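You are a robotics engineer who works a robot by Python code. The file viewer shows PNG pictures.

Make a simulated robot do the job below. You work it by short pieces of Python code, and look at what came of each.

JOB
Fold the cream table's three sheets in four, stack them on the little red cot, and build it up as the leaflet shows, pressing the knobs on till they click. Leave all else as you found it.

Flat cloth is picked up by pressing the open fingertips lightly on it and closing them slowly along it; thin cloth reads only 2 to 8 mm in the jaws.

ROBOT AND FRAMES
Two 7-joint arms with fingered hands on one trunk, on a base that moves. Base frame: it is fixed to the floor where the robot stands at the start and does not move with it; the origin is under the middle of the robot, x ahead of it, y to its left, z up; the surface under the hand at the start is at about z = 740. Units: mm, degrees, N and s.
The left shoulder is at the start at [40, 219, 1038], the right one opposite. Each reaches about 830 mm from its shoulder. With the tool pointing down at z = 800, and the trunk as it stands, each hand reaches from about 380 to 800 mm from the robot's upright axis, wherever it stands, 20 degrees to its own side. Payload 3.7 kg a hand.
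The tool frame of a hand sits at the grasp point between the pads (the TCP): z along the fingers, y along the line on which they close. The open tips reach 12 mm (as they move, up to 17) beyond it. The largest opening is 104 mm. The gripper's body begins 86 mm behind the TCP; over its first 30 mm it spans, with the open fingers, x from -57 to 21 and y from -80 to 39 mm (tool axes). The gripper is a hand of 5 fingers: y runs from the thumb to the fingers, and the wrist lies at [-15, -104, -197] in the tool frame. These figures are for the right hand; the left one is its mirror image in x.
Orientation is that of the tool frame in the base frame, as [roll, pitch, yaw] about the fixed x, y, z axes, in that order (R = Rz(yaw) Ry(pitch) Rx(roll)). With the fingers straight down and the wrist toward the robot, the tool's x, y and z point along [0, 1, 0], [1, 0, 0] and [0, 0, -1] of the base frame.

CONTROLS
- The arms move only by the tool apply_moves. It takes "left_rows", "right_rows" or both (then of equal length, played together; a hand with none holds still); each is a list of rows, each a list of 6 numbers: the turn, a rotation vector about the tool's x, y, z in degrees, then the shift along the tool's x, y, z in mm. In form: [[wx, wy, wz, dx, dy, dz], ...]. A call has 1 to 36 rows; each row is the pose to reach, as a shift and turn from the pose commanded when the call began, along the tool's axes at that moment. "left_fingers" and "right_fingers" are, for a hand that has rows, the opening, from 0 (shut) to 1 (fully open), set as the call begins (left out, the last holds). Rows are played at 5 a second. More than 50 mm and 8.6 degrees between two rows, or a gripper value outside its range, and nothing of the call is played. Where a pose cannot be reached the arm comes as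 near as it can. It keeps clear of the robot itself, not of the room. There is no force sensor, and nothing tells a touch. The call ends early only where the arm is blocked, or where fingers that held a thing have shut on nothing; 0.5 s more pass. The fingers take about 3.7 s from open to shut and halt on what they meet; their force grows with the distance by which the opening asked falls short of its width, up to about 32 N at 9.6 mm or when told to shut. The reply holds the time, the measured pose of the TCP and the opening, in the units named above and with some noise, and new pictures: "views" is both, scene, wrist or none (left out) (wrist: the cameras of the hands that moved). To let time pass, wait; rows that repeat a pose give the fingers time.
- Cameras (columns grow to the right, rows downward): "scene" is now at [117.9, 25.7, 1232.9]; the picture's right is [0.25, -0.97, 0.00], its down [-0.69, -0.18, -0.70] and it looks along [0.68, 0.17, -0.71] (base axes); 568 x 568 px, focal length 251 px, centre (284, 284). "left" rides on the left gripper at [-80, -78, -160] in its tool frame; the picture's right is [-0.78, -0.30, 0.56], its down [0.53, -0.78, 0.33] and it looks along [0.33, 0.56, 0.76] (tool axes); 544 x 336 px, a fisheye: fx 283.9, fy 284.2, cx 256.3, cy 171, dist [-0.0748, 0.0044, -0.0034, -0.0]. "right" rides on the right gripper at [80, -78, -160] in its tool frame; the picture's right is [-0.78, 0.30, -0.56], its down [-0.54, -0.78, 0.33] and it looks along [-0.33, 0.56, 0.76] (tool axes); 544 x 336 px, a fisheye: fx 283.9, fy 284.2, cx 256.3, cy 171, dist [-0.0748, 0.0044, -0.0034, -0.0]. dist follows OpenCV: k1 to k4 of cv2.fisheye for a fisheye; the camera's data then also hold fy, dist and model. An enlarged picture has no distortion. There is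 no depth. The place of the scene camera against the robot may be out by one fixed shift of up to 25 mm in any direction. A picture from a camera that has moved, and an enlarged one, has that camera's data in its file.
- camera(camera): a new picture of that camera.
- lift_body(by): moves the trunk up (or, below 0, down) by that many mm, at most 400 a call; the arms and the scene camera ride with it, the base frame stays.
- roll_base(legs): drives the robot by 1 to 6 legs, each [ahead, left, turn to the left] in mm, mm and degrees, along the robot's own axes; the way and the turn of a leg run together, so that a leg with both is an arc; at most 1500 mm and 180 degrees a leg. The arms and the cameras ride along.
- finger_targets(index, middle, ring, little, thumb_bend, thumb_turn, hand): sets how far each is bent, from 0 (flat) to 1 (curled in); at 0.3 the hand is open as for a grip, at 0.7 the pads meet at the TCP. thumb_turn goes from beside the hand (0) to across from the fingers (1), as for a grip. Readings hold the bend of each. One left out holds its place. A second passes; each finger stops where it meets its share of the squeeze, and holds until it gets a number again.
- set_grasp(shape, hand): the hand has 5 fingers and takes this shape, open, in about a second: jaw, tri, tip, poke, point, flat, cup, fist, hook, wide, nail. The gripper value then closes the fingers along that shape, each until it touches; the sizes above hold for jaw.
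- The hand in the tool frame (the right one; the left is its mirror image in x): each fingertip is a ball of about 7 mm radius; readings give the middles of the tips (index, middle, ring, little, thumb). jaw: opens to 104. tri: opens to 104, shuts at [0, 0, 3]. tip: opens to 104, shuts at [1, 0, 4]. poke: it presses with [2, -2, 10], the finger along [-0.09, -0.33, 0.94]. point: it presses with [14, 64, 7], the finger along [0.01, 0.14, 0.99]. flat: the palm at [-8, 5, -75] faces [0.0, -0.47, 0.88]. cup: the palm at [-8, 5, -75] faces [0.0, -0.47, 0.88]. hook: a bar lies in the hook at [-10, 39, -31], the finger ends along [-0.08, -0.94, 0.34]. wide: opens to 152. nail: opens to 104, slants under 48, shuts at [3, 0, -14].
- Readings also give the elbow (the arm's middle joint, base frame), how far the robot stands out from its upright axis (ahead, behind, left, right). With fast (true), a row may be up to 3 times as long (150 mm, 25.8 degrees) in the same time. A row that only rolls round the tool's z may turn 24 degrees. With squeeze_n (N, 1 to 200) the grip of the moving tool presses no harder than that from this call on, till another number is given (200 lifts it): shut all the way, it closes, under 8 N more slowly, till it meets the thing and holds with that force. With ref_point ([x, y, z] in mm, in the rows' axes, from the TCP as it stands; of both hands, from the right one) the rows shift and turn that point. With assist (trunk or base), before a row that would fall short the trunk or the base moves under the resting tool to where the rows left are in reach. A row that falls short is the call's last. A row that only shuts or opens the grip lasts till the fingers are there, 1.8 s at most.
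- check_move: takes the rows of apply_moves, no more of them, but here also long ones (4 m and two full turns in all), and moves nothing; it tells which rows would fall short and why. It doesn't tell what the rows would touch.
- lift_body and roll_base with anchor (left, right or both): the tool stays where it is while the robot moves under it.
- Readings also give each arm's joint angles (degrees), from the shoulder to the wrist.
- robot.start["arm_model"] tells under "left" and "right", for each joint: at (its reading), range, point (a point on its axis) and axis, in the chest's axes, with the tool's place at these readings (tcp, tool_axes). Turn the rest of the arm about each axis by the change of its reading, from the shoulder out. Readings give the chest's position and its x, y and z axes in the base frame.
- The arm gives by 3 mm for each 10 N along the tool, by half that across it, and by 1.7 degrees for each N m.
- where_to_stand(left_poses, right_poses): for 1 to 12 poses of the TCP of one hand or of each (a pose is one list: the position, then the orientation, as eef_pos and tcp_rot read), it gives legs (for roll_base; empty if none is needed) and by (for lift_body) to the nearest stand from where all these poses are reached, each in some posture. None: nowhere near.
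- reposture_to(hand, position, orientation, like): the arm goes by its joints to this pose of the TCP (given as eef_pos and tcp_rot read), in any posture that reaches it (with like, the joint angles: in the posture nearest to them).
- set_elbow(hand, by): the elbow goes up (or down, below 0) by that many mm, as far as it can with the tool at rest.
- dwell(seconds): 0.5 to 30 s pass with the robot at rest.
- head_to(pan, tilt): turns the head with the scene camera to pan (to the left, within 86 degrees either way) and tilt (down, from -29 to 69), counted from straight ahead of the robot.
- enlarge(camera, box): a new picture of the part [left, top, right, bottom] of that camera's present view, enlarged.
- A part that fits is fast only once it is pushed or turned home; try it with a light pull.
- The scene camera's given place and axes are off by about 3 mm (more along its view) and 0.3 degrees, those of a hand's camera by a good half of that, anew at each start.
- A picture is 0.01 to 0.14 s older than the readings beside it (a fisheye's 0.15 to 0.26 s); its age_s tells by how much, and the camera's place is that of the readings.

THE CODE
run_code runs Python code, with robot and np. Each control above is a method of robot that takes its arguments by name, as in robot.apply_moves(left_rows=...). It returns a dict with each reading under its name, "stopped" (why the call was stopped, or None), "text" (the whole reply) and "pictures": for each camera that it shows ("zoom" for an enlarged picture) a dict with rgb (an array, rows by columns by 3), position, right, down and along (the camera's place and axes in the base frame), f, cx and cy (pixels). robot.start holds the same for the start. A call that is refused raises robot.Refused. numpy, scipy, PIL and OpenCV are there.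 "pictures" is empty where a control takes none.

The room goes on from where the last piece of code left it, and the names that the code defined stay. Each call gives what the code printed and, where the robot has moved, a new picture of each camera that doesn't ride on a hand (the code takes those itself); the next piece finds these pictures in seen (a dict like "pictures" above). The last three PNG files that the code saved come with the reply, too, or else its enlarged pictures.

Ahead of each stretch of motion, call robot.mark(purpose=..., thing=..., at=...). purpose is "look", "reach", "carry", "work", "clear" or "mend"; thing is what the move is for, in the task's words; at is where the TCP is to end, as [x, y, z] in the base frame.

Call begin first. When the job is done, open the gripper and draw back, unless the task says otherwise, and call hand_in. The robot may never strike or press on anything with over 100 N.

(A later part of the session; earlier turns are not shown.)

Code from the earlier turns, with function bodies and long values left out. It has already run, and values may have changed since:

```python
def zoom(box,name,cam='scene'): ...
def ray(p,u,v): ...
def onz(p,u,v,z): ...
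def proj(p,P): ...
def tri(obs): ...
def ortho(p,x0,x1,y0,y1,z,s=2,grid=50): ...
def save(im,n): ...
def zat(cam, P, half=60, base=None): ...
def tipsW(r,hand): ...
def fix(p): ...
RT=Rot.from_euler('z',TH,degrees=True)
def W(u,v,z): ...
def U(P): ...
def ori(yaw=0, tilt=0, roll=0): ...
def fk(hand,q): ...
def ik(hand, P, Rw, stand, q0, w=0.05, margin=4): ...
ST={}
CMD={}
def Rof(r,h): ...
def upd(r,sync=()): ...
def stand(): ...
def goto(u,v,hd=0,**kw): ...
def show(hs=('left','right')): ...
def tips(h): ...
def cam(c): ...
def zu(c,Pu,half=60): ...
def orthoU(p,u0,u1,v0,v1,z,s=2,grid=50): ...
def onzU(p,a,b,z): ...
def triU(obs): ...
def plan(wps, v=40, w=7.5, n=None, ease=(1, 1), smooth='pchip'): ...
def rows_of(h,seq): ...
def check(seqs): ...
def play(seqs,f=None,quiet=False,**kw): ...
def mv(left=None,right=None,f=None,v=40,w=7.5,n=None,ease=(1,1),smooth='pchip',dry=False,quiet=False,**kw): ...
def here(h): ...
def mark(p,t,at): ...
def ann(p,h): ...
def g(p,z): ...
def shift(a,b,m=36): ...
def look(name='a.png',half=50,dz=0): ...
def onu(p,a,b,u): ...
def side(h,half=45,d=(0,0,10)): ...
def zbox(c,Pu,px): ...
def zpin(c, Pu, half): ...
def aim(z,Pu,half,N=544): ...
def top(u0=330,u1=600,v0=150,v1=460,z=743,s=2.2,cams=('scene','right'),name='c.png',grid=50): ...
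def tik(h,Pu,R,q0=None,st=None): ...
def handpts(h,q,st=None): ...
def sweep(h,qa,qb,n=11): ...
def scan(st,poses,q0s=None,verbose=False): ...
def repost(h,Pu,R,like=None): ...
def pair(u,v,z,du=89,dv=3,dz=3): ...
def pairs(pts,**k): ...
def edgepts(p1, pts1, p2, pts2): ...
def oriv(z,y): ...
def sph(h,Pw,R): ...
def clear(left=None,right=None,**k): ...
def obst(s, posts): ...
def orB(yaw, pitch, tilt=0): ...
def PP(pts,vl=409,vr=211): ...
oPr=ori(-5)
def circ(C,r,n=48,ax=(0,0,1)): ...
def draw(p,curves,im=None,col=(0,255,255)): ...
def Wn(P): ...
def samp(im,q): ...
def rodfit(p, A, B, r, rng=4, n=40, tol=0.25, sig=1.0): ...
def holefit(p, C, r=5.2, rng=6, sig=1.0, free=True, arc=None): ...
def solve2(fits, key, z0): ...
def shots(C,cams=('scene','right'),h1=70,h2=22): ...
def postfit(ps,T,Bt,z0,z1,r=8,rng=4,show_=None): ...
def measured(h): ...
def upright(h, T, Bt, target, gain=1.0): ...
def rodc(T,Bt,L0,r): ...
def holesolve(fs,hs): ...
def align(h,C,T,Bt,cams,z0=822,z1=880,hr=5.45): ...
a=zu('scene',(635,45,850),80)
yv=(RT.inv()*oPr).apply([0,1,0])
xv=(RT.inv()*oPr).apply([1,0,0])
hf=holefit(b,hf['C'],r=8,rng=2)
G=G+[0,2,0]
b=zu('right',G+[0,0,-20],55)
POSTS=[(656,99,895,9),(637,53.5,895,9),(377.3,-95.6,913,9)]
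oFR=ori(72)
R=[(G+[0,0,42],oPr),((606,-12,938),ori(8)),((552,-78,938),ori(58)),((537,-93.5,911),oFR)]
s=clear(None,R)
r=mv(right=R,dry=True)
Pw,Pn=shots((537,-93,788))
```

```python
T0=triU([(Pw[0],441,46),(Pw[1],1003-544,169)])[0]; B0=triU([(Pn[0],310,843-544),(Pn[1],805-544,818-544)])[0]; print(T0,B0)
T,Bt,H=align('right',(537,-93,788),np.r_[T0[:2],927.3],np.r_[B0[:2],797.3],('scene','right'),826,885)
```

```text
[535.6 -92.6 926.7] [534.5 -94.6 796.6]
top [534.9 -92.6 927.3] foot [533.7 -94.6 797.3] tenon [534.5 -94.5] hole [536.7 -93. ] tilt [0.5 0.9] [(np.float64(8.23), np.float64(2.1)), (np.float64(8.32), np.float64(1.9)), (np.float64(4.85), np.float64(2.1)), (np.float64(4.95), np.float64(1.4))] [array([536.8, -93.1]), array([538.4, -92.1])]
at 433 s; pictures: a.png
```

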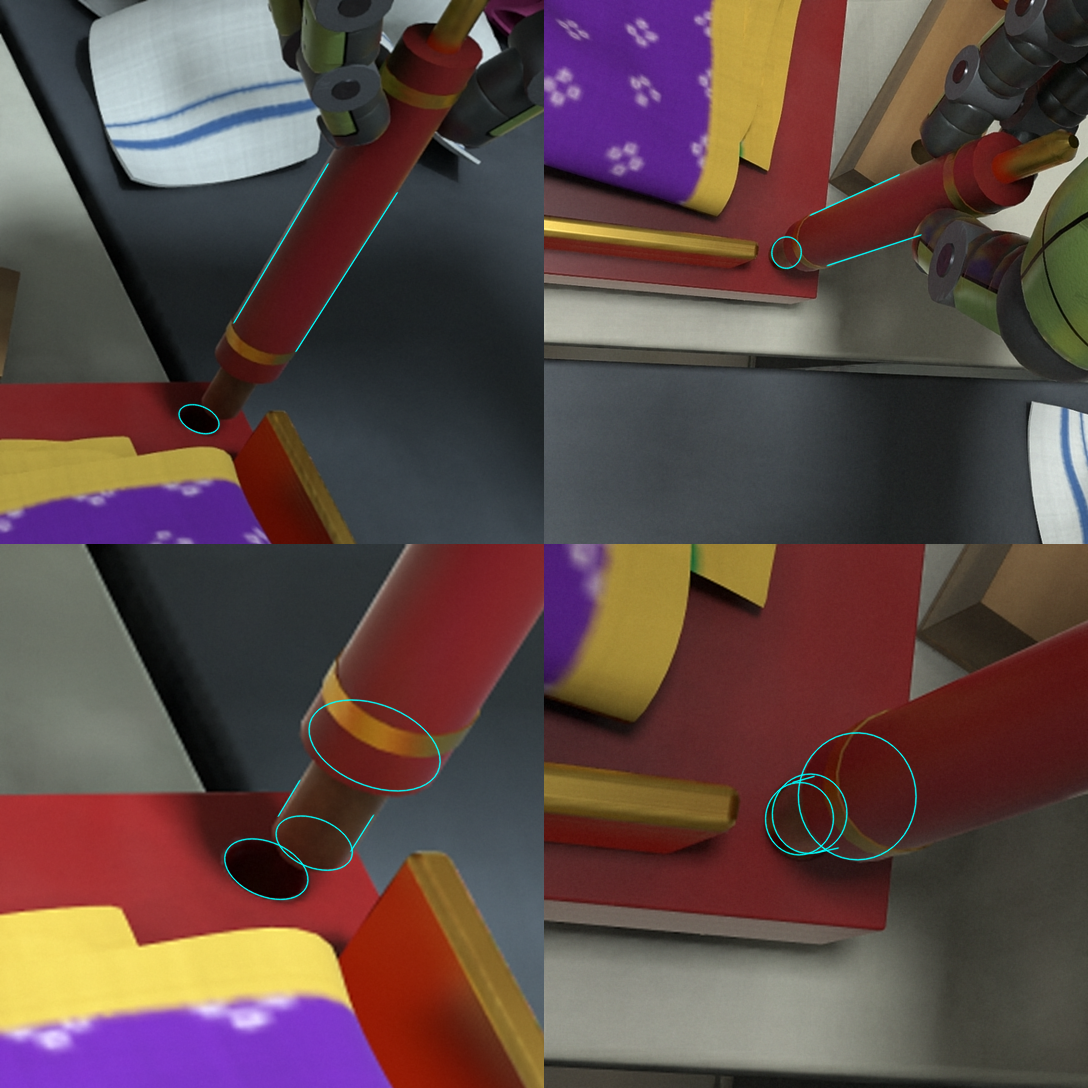

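```python
Bt2=np.array([534.3,-94.6,797.3])
# the fit is of the measured pose: take out the present tracking error
P_,R_=upright('right',T+(Bt2-Bt),Bt2,(H[0],H[1],792))
mark('work','post: into the far right hole',P_+[0,0,-26])
mv(right=[(P_,R_)],n=3,quiet=True)
Pn=shots((537,-93,788))[1]; im0=np.hstack([p['rgb'][:544,:544] for p in Pn]); show(('right',))
T,Bt,H=align('right',(537,-93,788),np.r_[H,922],np.r_[H,792],('scene','right'),822,880)
```

```text
right tcp [538.7 -94.3 905.6] err [ 0.4 -0.6 -0.1] 0.4 w 12.4 q [ 79.  67. -63.  90. 114. -82. -48.] elb [ 249. -284. 1019.]
t 433.8 stopped None chest [  71.9  218.7 1036.6]
top [537.3 -92.7 922. ] foot [536.6 -95.4 792. ] tenon [537.9 -95.4] hole [537.5 -93.5] tilt [0.3 1.2] [(np.float64(8.18), np.float64(2.1)), (np.float64(8.08), np.float64(1.8)), (np.float64(4.75), np.float64(2.2)), (np.float64(4.98), np.float64(1.7))] [array([536.9, -92.9]), array([537.3, -93.6])]
at 434 s; pictures: scene, a.png
```

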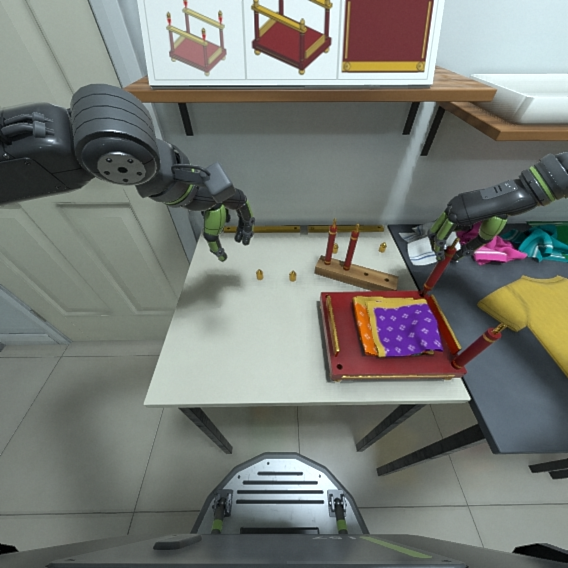

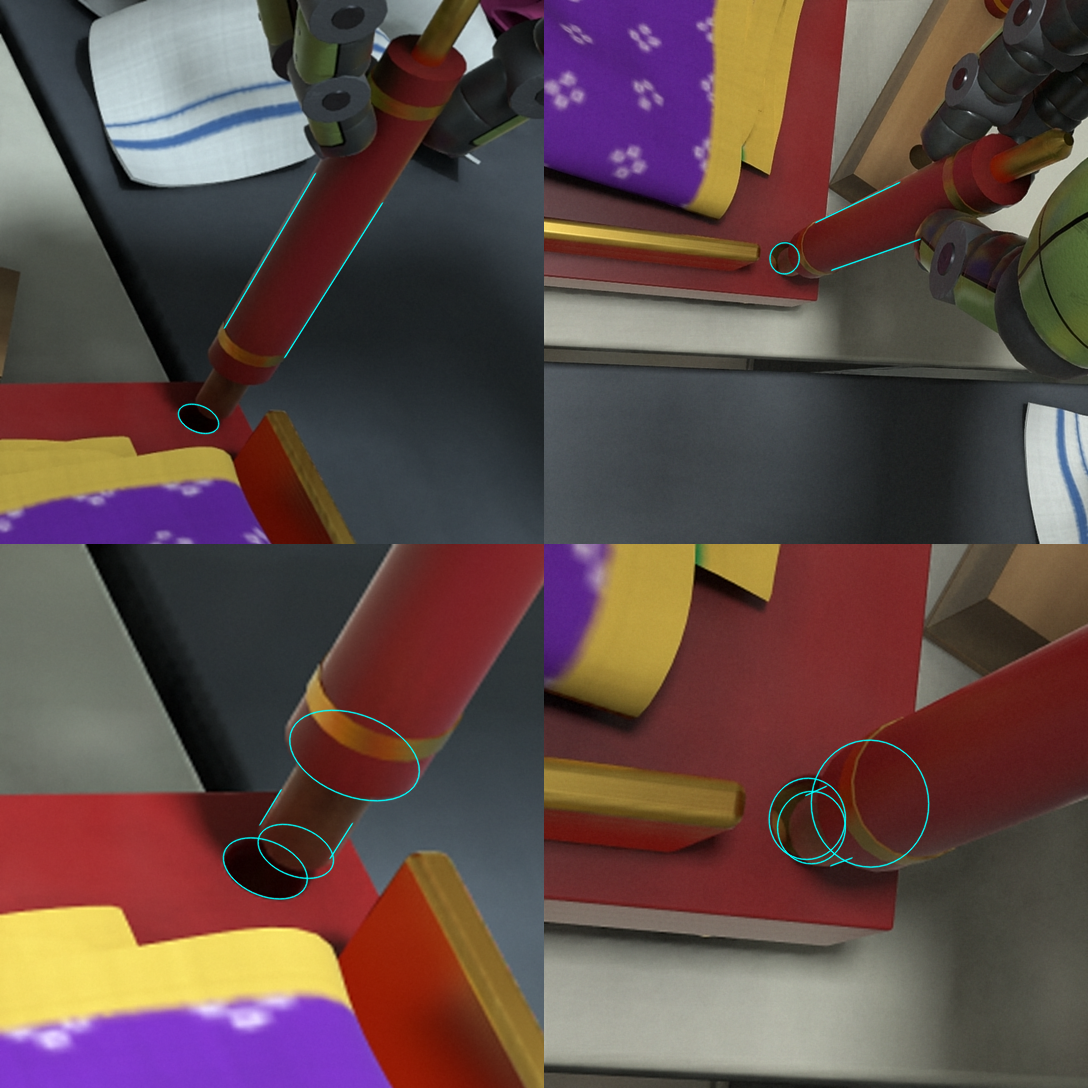

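```python
def align2(h,C,T,Bt,cams,z0=822,z1=880):
    global Pn,Pw
    Pw,Pn=shots(C,cams)
    T,Bt,fs=postfit(Pw,T,Bt,z0,z1)
    ax=(T-Bt)/np.linalg.norm(T-Bt)
    def arc(p):
        d=(np.array(C)-U(p['position']))[:2]; d/=np.linalg.norm(d); return lambda e:e[:,:2]@d<0.25
    hs=[holefit(p,C,r=5.5,rng=2.5,free=False,arc=arc(p)) for p in Pn]
    ft=[rodfit(p,Bt+ax*1.0,Bt+ax*8,4.85,rng=1.8) for p in Pn]
    H=holesolve(ft,hs); x,_=solve2(ft,0,Bt[2]+4.5); x=x-ax[:2]*4.5
    print('top',T.round(1),'foot',Bt.round(1),'tenon',x.round(1),'hole',H.round(1),'miss',(H-x).round(1),'tilt',np.degrees((T-Bt)[:2]/(T-Bt)[2]).round(1),[(round(float(f['r']),2),round(float(f['s']),1)) for f in fs+ft],[h['C'][:2].round(1) for h in hs])
    B2=np.r_[x,Bt[2]]; T2=T+B2-Bt
    save(np.hstack([draw(p,h['cur']+f['cur']+[rodc(T2,B2,0,4.85),rodc(T2,B2,20,8.15)])[:544,:544] for p,h,f in zip(Pn,hs,ft)]),'a.png')
    return T2,B2,H
T,Bt,H=align2('right',(537.3,-93.3,788),T,Bt,('scene','right'))
save(np.hstack([p['rgb'][:544,:544] for p in Pn]),'b.png')
```

```text
top [537.2 -92.7 922. ] foot [536.9 -95.6 792. ] tenon [537.9 -95.5] hole [537.4 -93.4] miss [-0.5  2.1] tilt [0.2 1.3] [(8.2, 2.1), (8.07, 1.9), (4.7, 2.2), (5.0, 2.0)] [array([537., -93.]), array([537.7, -93.3])]
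at 434 s; pictures: a.png, b.png
```

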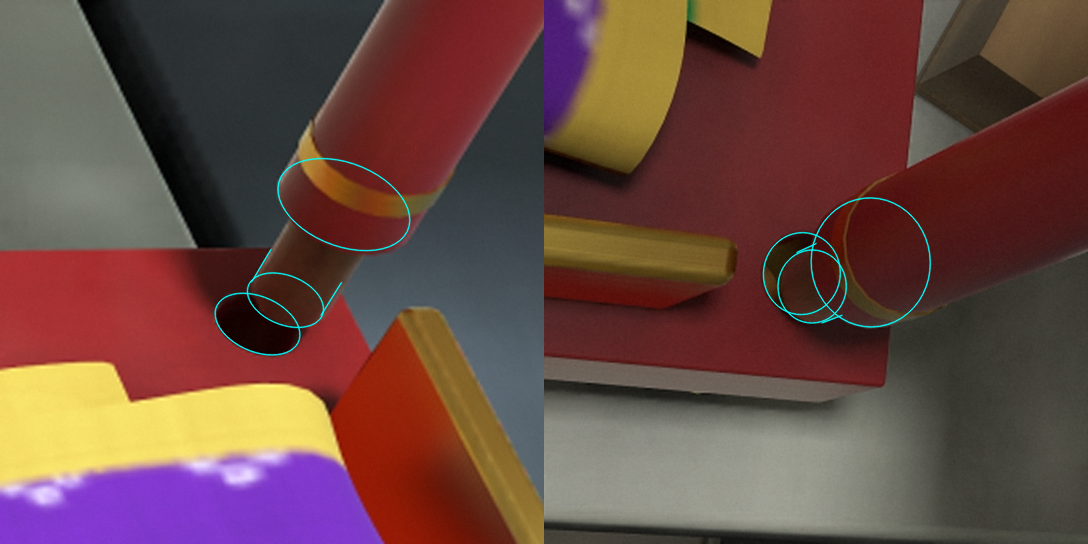

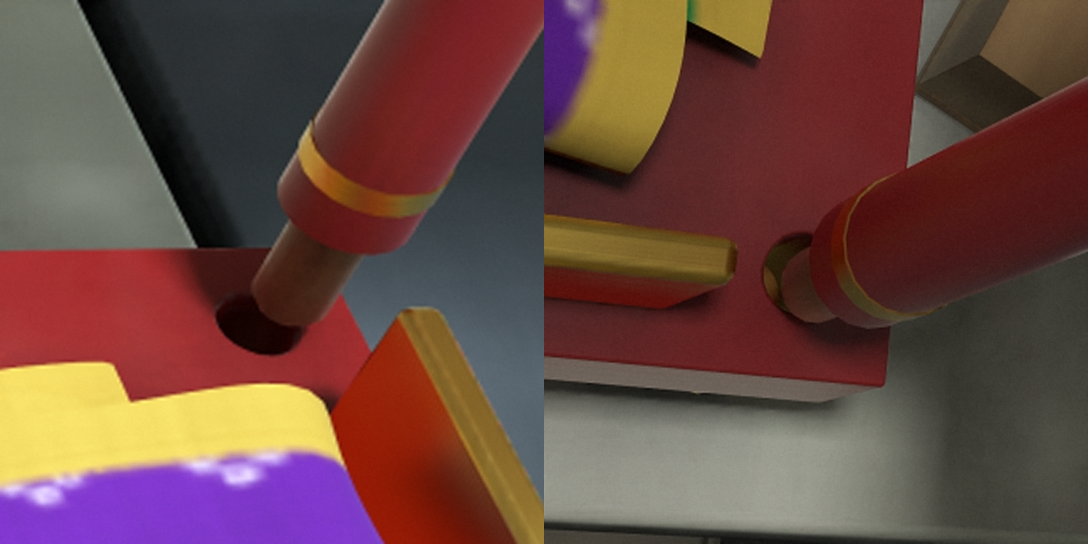

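```python
P0=np.array(U(CMD['right'][0]))+[-0.5,2.0,0]; R0_=CMD['right'][1]
mv(right=[(P0+[0,0,-1],R0_),(P0+[0,0,-4],R0_),(P0+[0,0,-10],R0_)],n=6,ease=(0,0),quiet=True)
show(('right',))
Pw,Pn=shots((537.3,-93.3,788)); save(np.hstack([p['rgb'][:544,:544] for p in Pn]),'b.png')
```

```text
right tcp [538.6 -91.3 901. ] err [0.8 0.4 5.3] 0.4 w 12.7 q [ 78.  67. -63.  91. 114. -80. -48.] elb [ 248. -285. 1017.]
t 435.5 stopped None chest [  71.   219.4 1036.6]
at 435 s; pictures: scene, b.png
```

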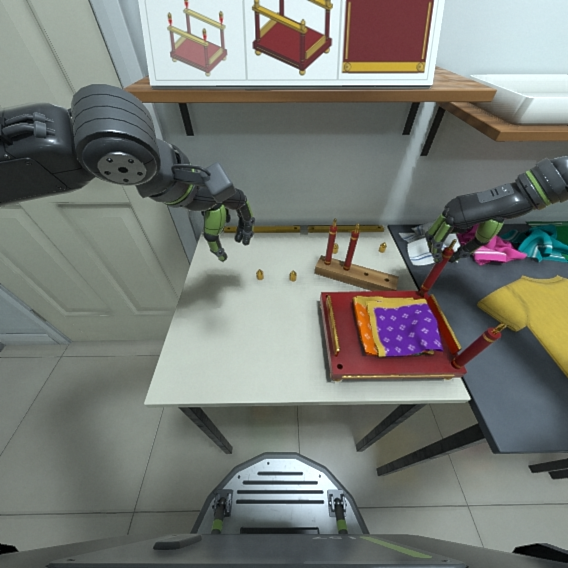

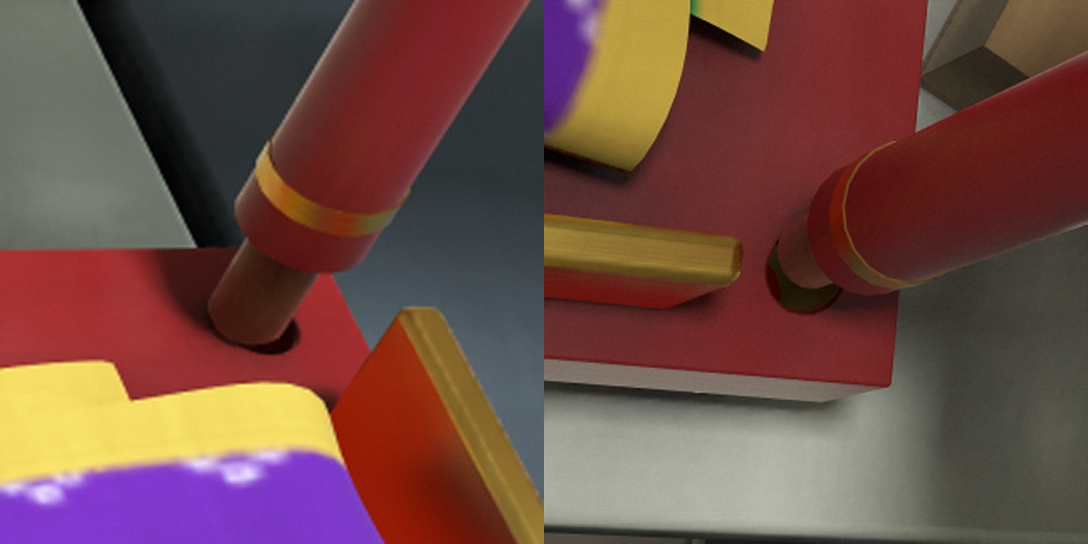

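```python
T,Bt,H=align2('right',(537.3,-93.3,788),(538.5,-90,918),(538.5,-90.5,788),('scene','right'))
d_=H-Bt[:2]
mark('mend','post: line up over the far right hole',P0)
P0=P0+[d_[0],d_[1],0]
mv(right=[(P0+[0,0,1],R0_),(P0+[0,0,-1.5],R0_)],n=5,ease=(0,1))
T,Bt,H=align2('right',(537.3,-93.3,788),np.r_[H,920.7],np.r_[H,790.7],('scene','right'))
```

```text
top [537.6 -90.2 918. ] foot [536.  -90.5 788. ] tenon [537.1 -91. ] hole [537.8 -93.4] miss [ 0.7 -2.4] tilt [0.7 0.1] [(8.18, 2.1), (8.32, 1.8), (4.97, 2.3), (4.9, 1.8)] [array([536.9, -92.6]), array([537.8, -93.4])]
right tcp [538.9 -94.  903.9] err [ 0.3  0.1 -0.3] 0.3 w 12.2 q [ 78.  67. -62.  90. 114. -81. -48.] elb [ 249. -285. 1018.]
t 437.0 stopped None chest [  71.8  218.7 1036.7]
top [537.1 -93.  920.7] foot [536.3 -93.5 790.7] tenon [537.  -93.7] hole [536.9 -93.2] miss [-0.2  0.5] tilt [0.4 0.2] [(8.22, 2.2), (8.13, 1.8), (5.0, 2.4), (4.99, 1.9)] [array([536.7, -93.1]), array([537.4, -92.9])]
at 437 s; pictures: scene, a.png
```

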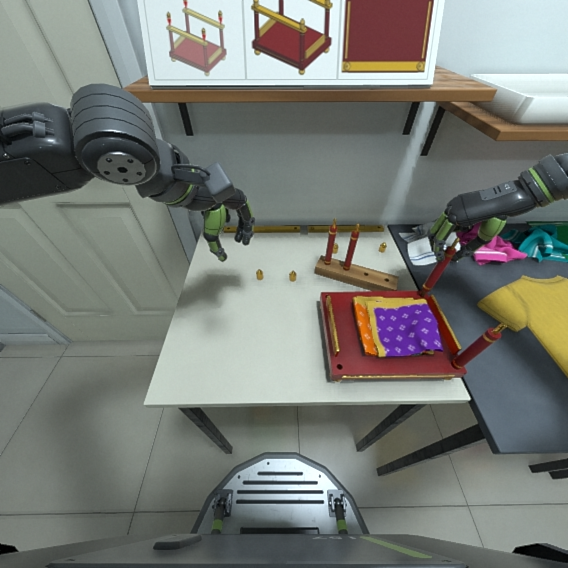

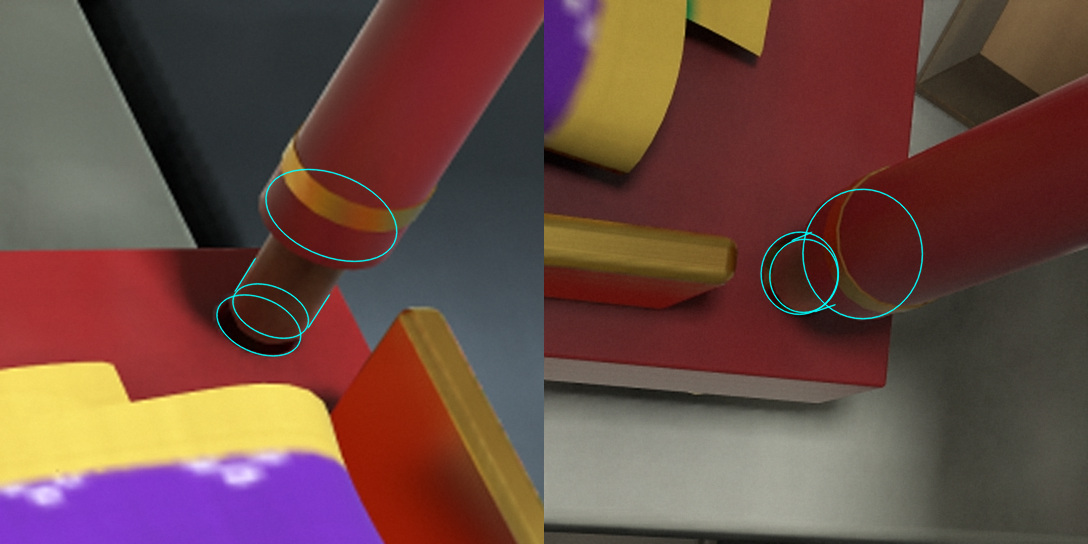

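```python
def errz(h): return U(ST[h+'_eef_pos'])[2]-U(CMD[h][0])[2]
mark('work','post: into the far right hole',P0+[0,0,-25])
mv(right=[(P0+[0,0,-7],R0_)],n=3,ease=(0,0))
if errz('right')<1.5:
    mv(right=[(P0+[0,0,-26],R0_)],v=7,ease=(0,1))
Pw,Pn=shots((537.3,-93.3,788)); cs=[circ((537,-93.2,788),8.15)]; save(np.hstack([draw(p,cs)[:544,:544] for p in Pn]),'a.png')
```

```text
right tcp [538.6 -94.1 898.6] err [ 0.  -0.  -0.1] 0.2 w 12.2 q [ 78.  67. -63.  91. 114. -81. -49.] elb [ 248. -285. 1017.]
t 437.9 stopped None chest [  71.8  218.6 1036.7]
right tcp [539.2 -93.9 880.6] err [0.6 0.2 0.9] 0.2 w 12.7 q [ 77.  68. -65.  91. 114. -78. -50.] elb [ 245. -287. 1015.]
t 439.4 stopped None chest [  71.5  218.7 1037.1]
at 439 s; pictures: scene, a.png
```

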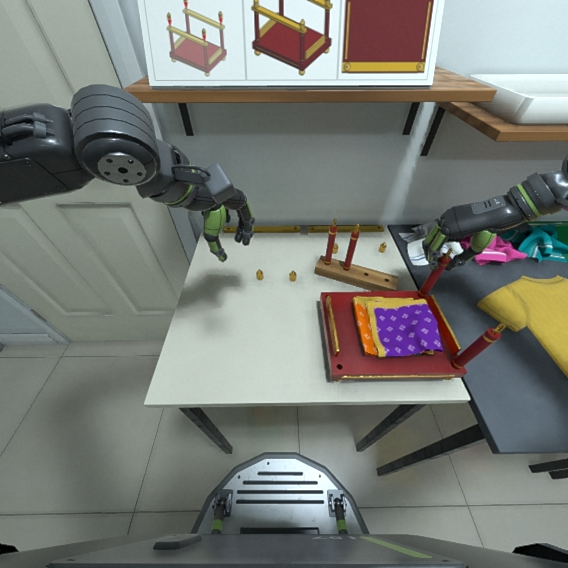

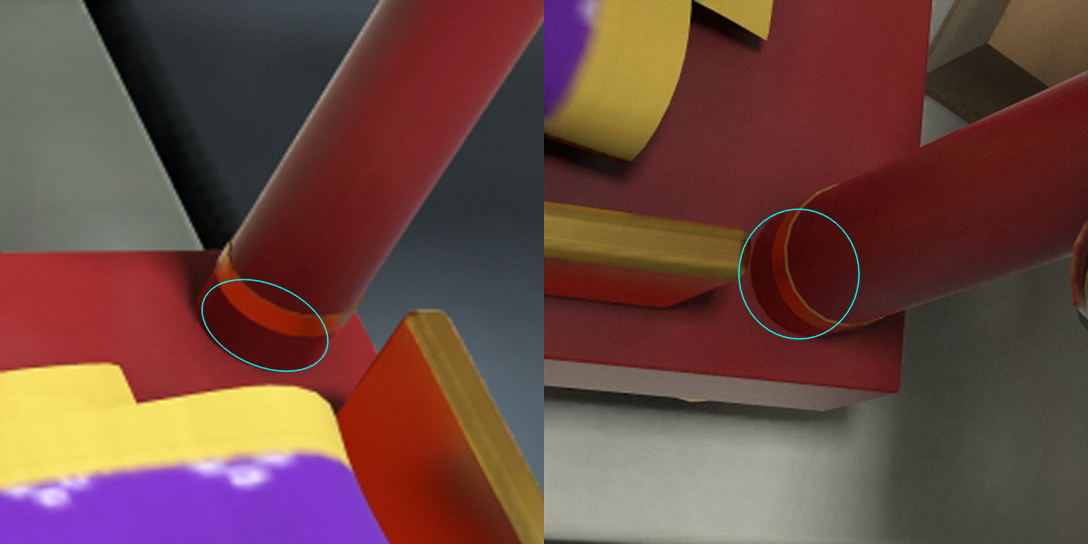

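```python
mv(right=[(P0+[0,0,-33],R0_)],n=4)
Pn=shots((537.3,-93.3,788))[1]; im0=np.hstack([draw(p,cs)[:544,:544] for p in Pn])
zc=U(ST['right_eef_pos'])[2]-U(CMD['right'][0])[2]
mv(right=[(P0+[0,0,-33+zc+2.5],R0_)],n=4)
Pn=shots((537.3,-93.3,788))[1]; save(np.vstack([im0,np.hstack([draw(p,cs)[:544,:544] for p in Pn])]),'a.png')
```

```text
right tcp [539.5 -93.7 879.3] err [1.  0.4 6.6] 0.4 w 12.9 q [ 76.  68. -65.  91. 114. -77. -51.] elb [ 244. -287. 1014.]
t 440.5 stopped None chest [  70.6  219.3 1037. ]
right tcp [539.3 -93.7 882. ] err [0.8 0.4 0.2] 0.2 w 12.2 q [ 77.  68. -65.  91. 114. -78. -50.] elb [ 245. -286. 1015.]
t 441.7 stopped None chest [  72.   218.8 1037. ]
at 442 s; pictures: scene, a.png
```

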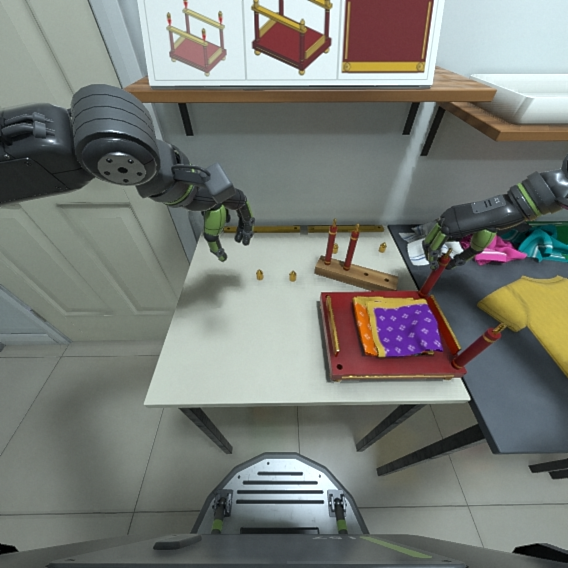

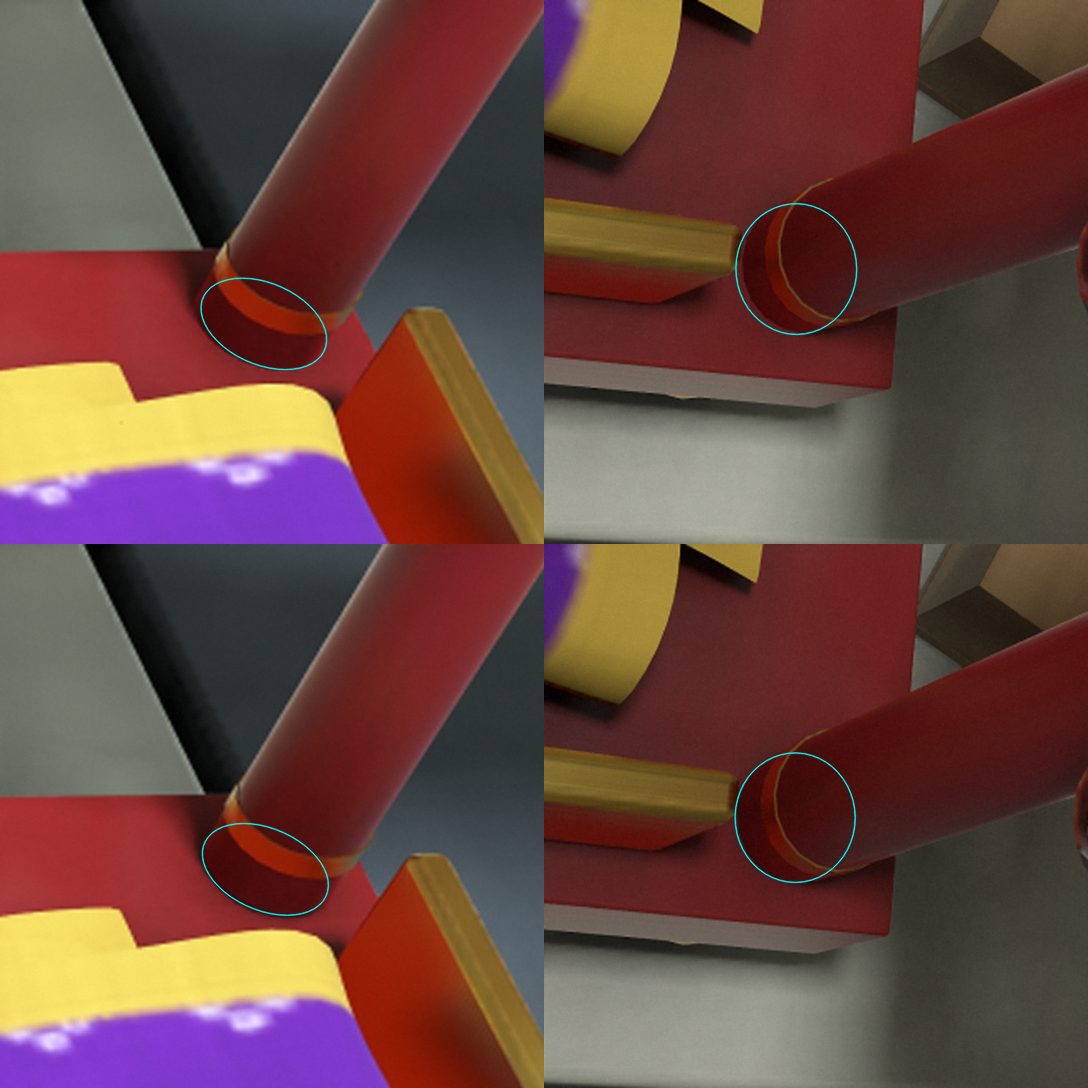

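```python
mv(right=[(P0+[0,0,-27],R0_)],n=2,quiet=True)
mark('clear','post (far right)',P0+[0,0,40])
mv(right=[(P0+[0,0,-26.5],R0_)],f=36,n=3,quiet=True)
POSTS=[(656,99,895,9),(637,53.5,895,9),(377.3,-95.6,913,9),(537,-93.2,913,9)]
R=[(P0+[0,0,10],R0_),(P0+[3,5,40],R0_),((590,-15,950),ori(35)),((634,52,930),oPr)]
s=clear(None,R); obst(s,POSTS); r=mv(right=R,dry=True)
assert 'every row' in r['text']
mv(right=R[:2],v=25,ease=(1,0),quiet=True)
mark('reach','post (third)',(634,52,930))
mv(right=R[2:],ease=(0,1))
a=zu('scene',(645,75,860),60); b=zu('right',(645,75,875),50)
save(np.hstack([a['rgb'][:544,:544],b['rgb']]),'a.png')
hf=holefit(b,(637,53.5,880.6),r=8.2,rng=4); print(hf['C'],hf['r']); hf1=holefit(b,(656,99,880.6),r=8.2,rng=6); print(hf1['C'],hf1['r'])
save(draw(b,hf['cur']+hf1['cur']),'b.png')
```

```text
hand-hand [303, 301, 290, 274, 264, 255, 247, 229, 206, 184, 166, 153, 136, 125, 121]
right posts [-21, -20, 13, 26, 36, 45, 56, 69, 62, 51, 39, 27, 18, 14, 12] shelf 24
15 rows
every row is in reach
right fingertips at the last pose, as now bent (base frame): [[649.0, 133.0, 926.0], [649.0, 117.0, 926.0], [618.0, 99.0, 986.0], [617.0, 88.0, 992.0], [598.0, 124.0, 927.0]]
right tcp [633.8  52.5 930.6] err [-0.2  0.5  0.6] 0.1 w 34.3 q [ 94.  40. -79.  98.  62. -86.  62.] elb [ 365. -188. 1060.]
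t 449.2 stopped None chest [  72.4  219.6 1035.6]
[638.29138042  54.50946819 880.6       ] 8.321140596107249
[657.59304272 100.24870174 880.6       ] 8.337543578815865
at 449 s; pictures: scene, a.png, b.png
```

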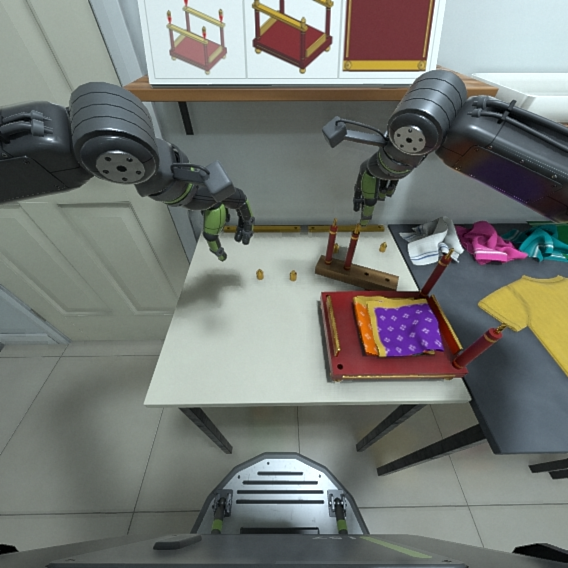

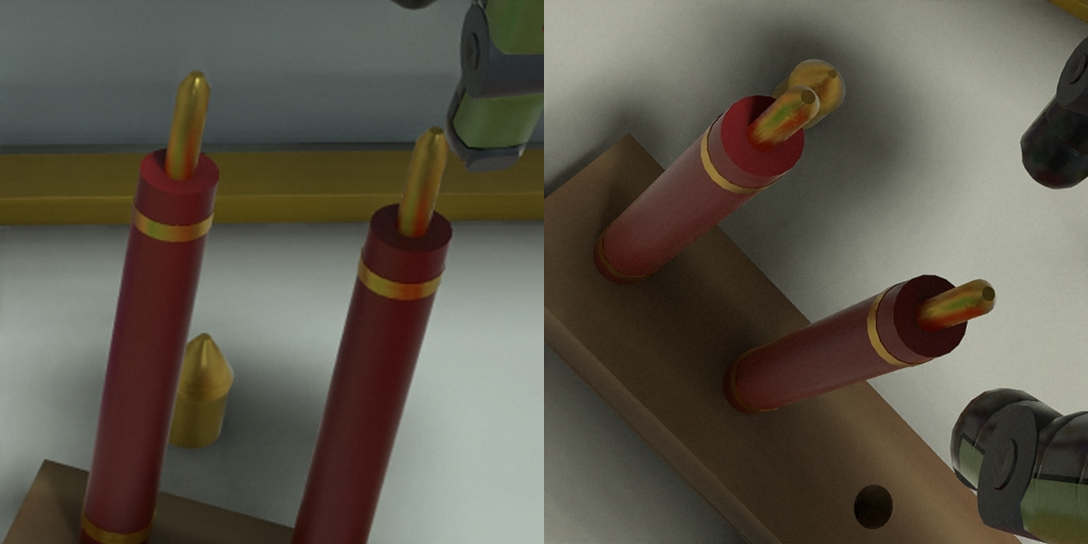

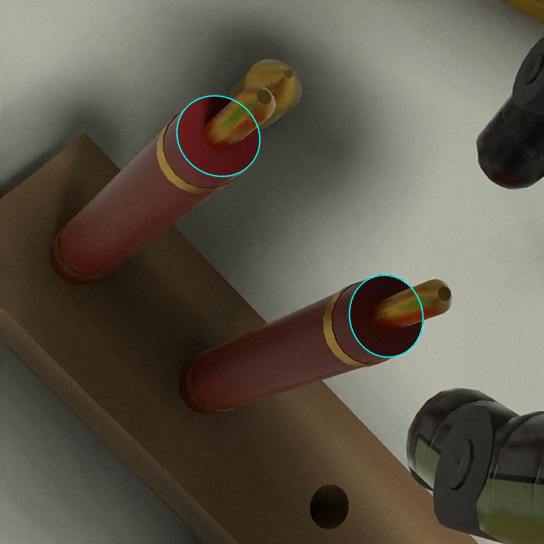

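```python
def takepost(C,name):
    G=np.array([C[0]-1.0,C[1]+1.6,864.])
    mark('reach',name,G)
    mv(right=[(G+[0,0,41],oPr),(G,oPr)],v=22,quiet=True)
    mv(right=[(G,oPr)],f=8,n=6,squeeze_n=200)
    print(ST['right_fingertips']); return G
G=takepost(hf['C'],'post (third)')
w=ST['right_gripper_width']; assert 10<w<15.5
POSTS=[(657.6,100.2,895,9),(377.3,-95.6,913,9),(537,-93.2,913,9)]
oNL=ori(86)
R=[(G+[0,0,42],oPr),((612,58,938),ori(5)),((490,88,945),ori(50)),((388,110,938),ori(83)),((376,112.5,910),oNL)]
s=clear(None,R); obst(s,POSTS); r=mv(right=R,dry=True)
assert 'every row' in r['text']
mark('carry','post: to the near left hole',R[-1][0])
mv(right=R[:1],v=16,ease=(1,0),quiet=True)
mv(right=R[1:],v=32,ease=(0,1))
print(ST['right_fingertips'])
Pw,Pn=shots((374.4,112.5,788))
save(np.vstack([np.hstack([p['rgb'][:544,:544] for p in Pw]),np.hstack([p['rgb'][:544,:544] for p in Pn])]),'a.png')
```

```text
right tcp [637.7  56.  864.2] err [ 0.4 -0.1  0.2] 0.1 w 11.0 q [ 88.  40. -82. 100.  56. -80.  65.] elb [ 364. -190. 1031.]
t 452.8 stopped None chest [  72.3  219.5 1036.6]
[[8.5, 9.9, 3.7], [-8.4, 12.4, 3.6], [-24.9, -4.7, -65.3], [-37.4, -5.9, -69.9], [0.1, -12.1, 2.0]]
hand-hand [99, 107, 122, 124, 120, 120, 124, 131, 134, 131, 132, 131, 121, 116, 117, 125, 128]
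right posts [24, 26, 42, 53, 61, 72, 86, 102, 118, 131, 148, 154, 151, 150, 149, 141, 138] shelf 35
17 rows
every row is in reach
right fingertips at the last pose, as now bent (base frame): [[352.0, 165.0, 906.0], [369.0, 168.0, 906.0], [386.0, 151.0, 975.0], [398.0, 151.0, 980.0], [361.0, 143.0, 908.0]]
right tcp [375.6 112.9 912.2] err [-0.4  0.4  2.2] 0.2 w 9.9 q [ 82.  58. -65. 133. 107. -70. -11.] elb [ 293. -259. 1024.]
t 457.4 stopped None chest [  71.3  219.6 1039.1]
[[7.8, 5.1, 2.4], [-8.4, 12.4, 3.6], [-25.2, -4.6, -64.2], [-37.4, -5.9, -69.9], [1.1, -10.8, 2.1]]
at 457 s; pictures: scene, a.png
```

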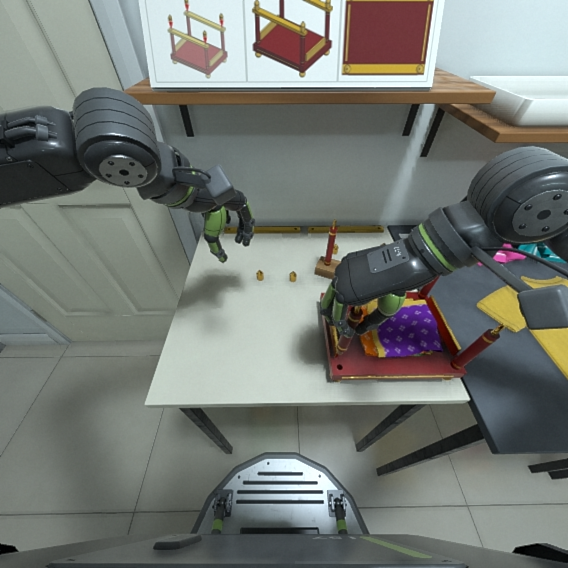

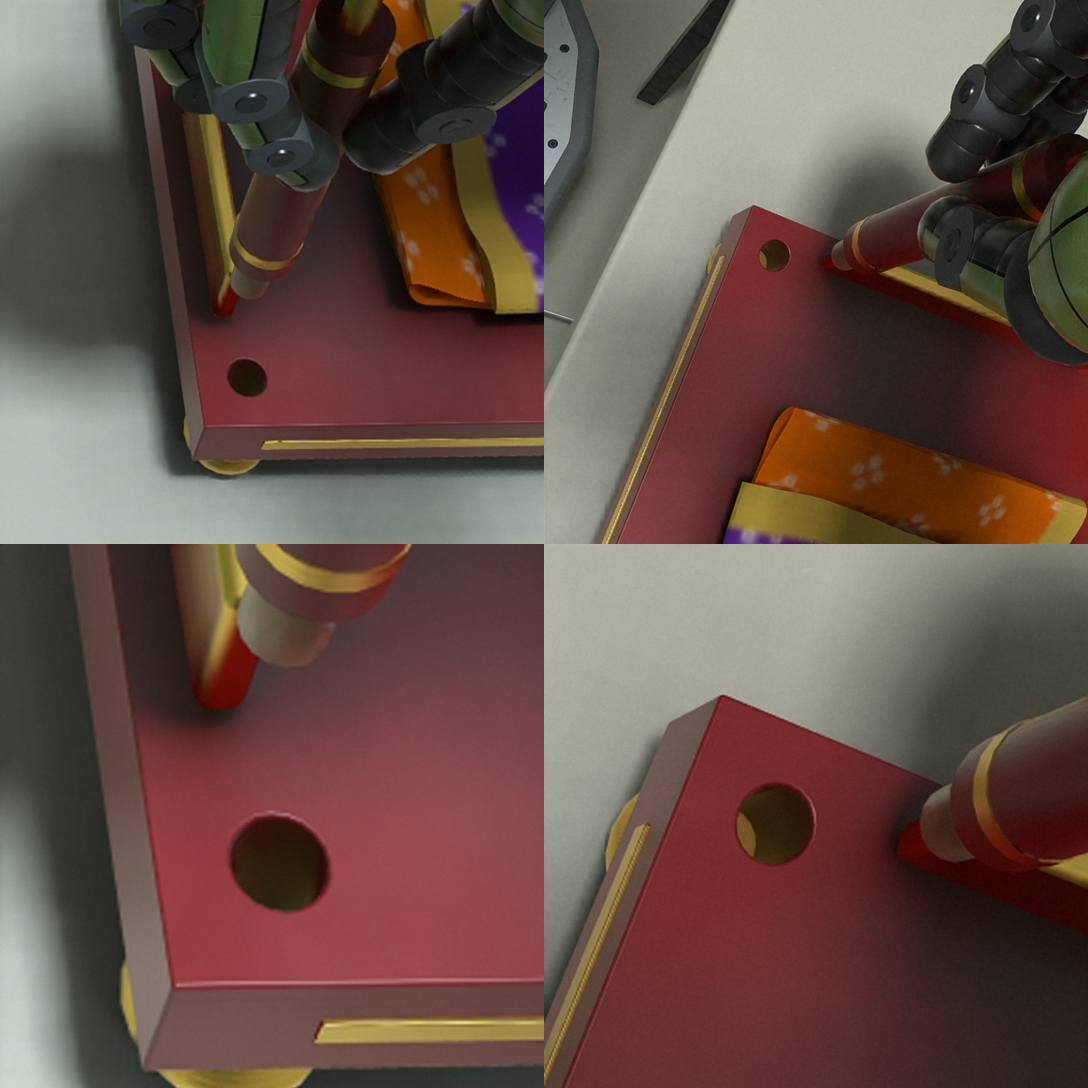

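```python
a,b=Pw
Pw2=[zu(k,(385,112,880),85) for k in ('scene','right','left')]
save(np.hstack([p['rgb'][:544,:544] for p in Pw2]),'a.png')
print('tenon',triU([(Pn[0],287,630-544),(Pn[1],958-544,826-544)]),'shoulder',triU([(a,266,250),(b,872-544,245)]),'top',triU([(a,356,18),(b,1066-544,170)]))
print('board top corner',triU([(Pn[0],228,605-544),(Pn[1],940-544,845-544)]))
```

```text
tenon (array([388.2, 113.2, 813.6]), [1.2, 1.2]) shoulder (array([386.5, 113.2, 836.7]), [1.1, 1.1]) top (array([382.9, 113.1, 941.7]), [2.9, 2.9])
board top corner (array([395.5, 115.3, 798.4]), [4.3, 4.3])
at 457 s; pictures: a.png
```

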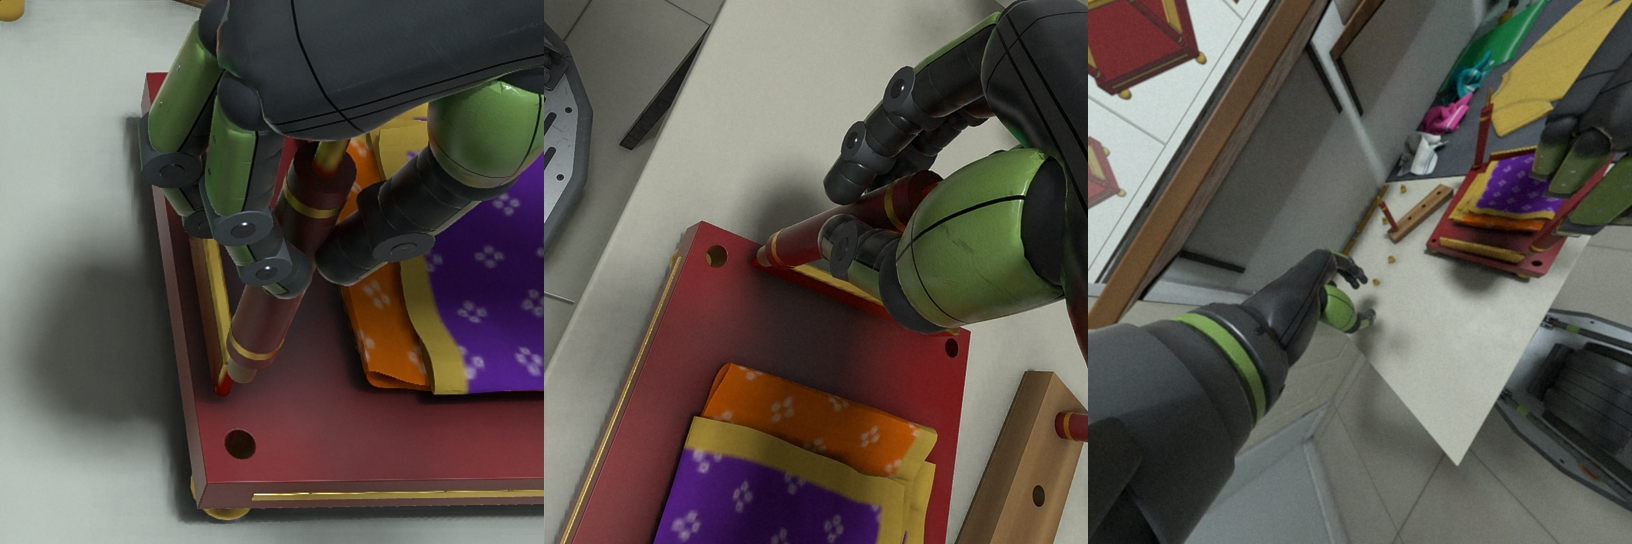

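```python
P0=np.array(U(CMD['right'][0])); R0_=CMD['right'][1]
mark('mend','post: off the end board, over the near left hole',P0+[-14,0,-12])
mv(right=[(P0+[0,0,7],R0_),(P0+[-14,-0.5,5],R0_)],v=7)
print(ST['right_fingertips'])
Pw,Pn=shots((374.4,112.5,800),h1=80,h2=30)
save(np.vstack([np.hstack([p['rgb'][:544,:544] for p in Pw]),np.hstack([p['rgb'][:544,:544] for p in Pn])]),'a.png')
```

```text
right tcp [362.7 111.4 915.6] err [ 0.7 -0.6  0.6] 0.2 w 10.1 q [ 83.  59. -64. 136. 107. -70.  -9.] elb [ 289. -262. 1026.]
t 458.9 stopped None chest [  71.6  219.4 1039.1]
[[7.7, 6.7, 2.9], [-8.4, 12.4, 3.6], [-24.2, -4.9, -62.2], [-37.0, -7.5, -66.8], [0.6, -12.8, 2.8]]
at 459 s; pictures: scene, a.png
```

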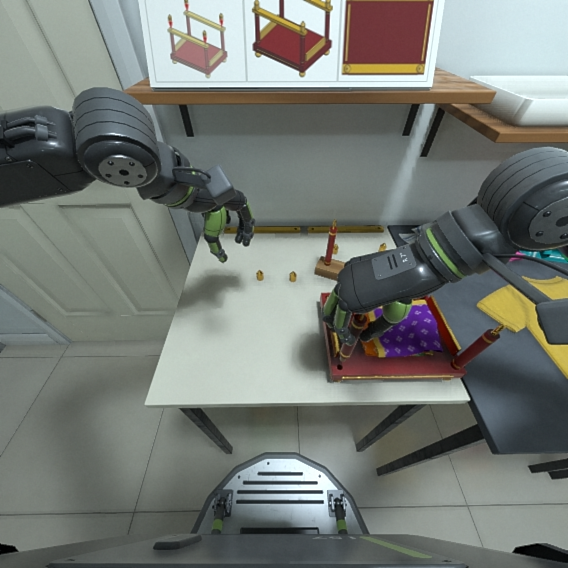

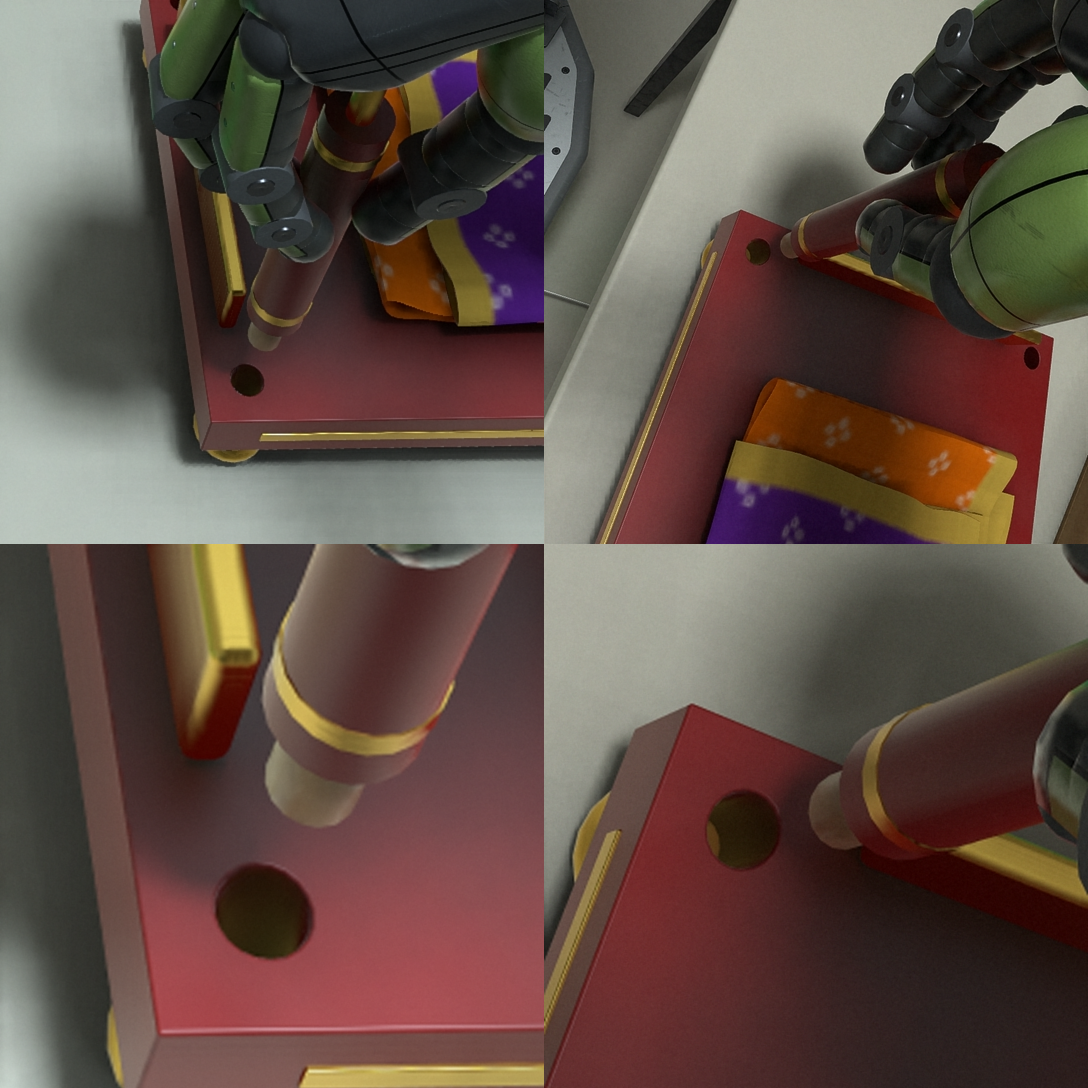

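```python
B0=triU([(Pn[0],312,785-544),(Pn[1],846-544,810-544)]); T0=triU([(Pw[0],362,113),(Pw[1],985-544,178)]); print(B0,T0)
B0=B0[0]; T0=np.r_[T0[0][:2],B0[2]+130]
T,Bt,fs=postfit(Pw,T0,B0,B0[2]+30,B0[2]+62); print(T.round(1),Bt.round(1),[(f['r'],f['s']) for f in fs])
hs=[holefit(p,(374.4,112.5,788),r=5.5,rng=3) for p in Pn]; H=holesolve(fs,hs); print(H,[h['C'] for h in hs])
save(np.hstack([draw(p,f['cur']+[rodc(T,Bt,0,4.85),rodc(T,Bt,130,8.2)])[:544,:544] for p,f in zip(Pw,fs)]),'a.png')
```

```text
(array([375.5, 110.9, 814.8]), [1.2, 1.2]) (array([371.6, 110.3, 943.5]), [2.1, 2.1])
[370.  110.8 944.8] [376.6 112.  814.8] [(np.float64(8.143765432762653), np.float64(1.5275421029528735)), (np.float64(8.17351998800239), np.float64(1.4208326624643548))]
[374.09121401 112.34378759] [array([374.45544862, 112.13314752, 788.        ]), array([370.53589283, 109.58665242, 788.        ])]
at 459 s; pictures: a.png
```

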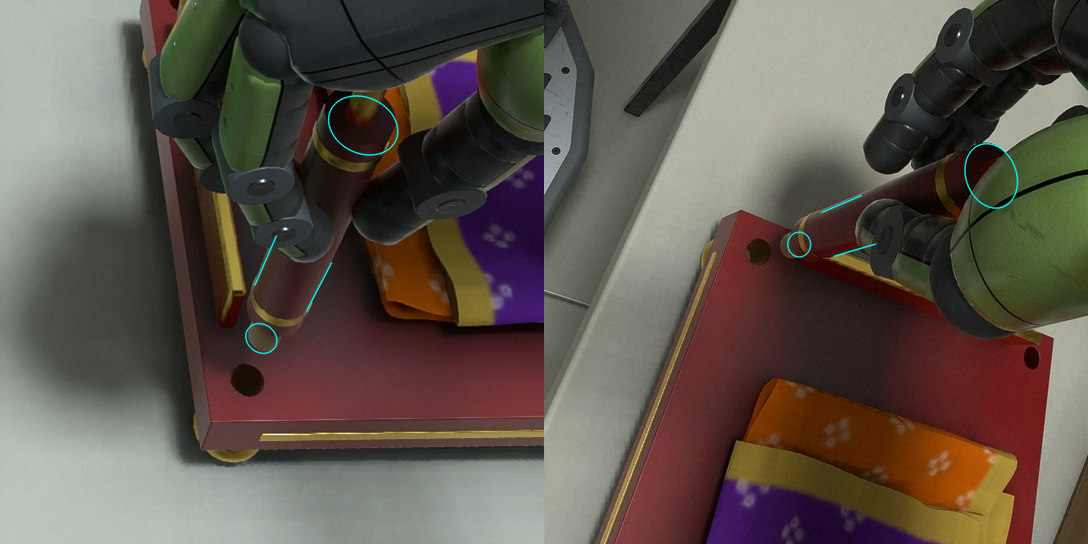

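```python
Bt=np.array([376,111.4,815.5]); T=np.array([370.8,110.6,945.5])
P_,R_=upright('right',T,Bt,(374.2,112.3,794))
mark('work','post: into the near left hole',P_+[0,0,-26])
mv(right=[(P_+[0,0,8],R_),(P_,R_)],v=8)
T,Bt,H=align2('right',(374.3,112.2,788),(374.2,112.3,924),(374.2,112.3,794),('scene','right'),824,858)
save(np.hstack([p['rgb'][:544,:544] for p in Pn]),'b.png')
```

```text
right tcp [364.3 113.  893.7] err [ 0.1 -0.5 -0.3] 0.3 w 10.3 q [ 82.  58. -68. 135. 106. -68. -10.] elb [ 290. -261. 1019.]
t 460.4 stopped None chest [  71.7  219.4 1036.9]
top [373.  114.1 924. ] foot [372.1 111.8 794. ] tenon [369.9 111.7] hole [374.2 111.9] miss [4.3 0.2] tilt [0.4 1. ] [(8.17, 1.1), (7.92, 1.3), (4.9, 2.0), (5.08, 1.2)] [array([374.2, 112. ]), array([372.9, 110.8])]
at 460 s; pictures: scene, a.png, b.png
```

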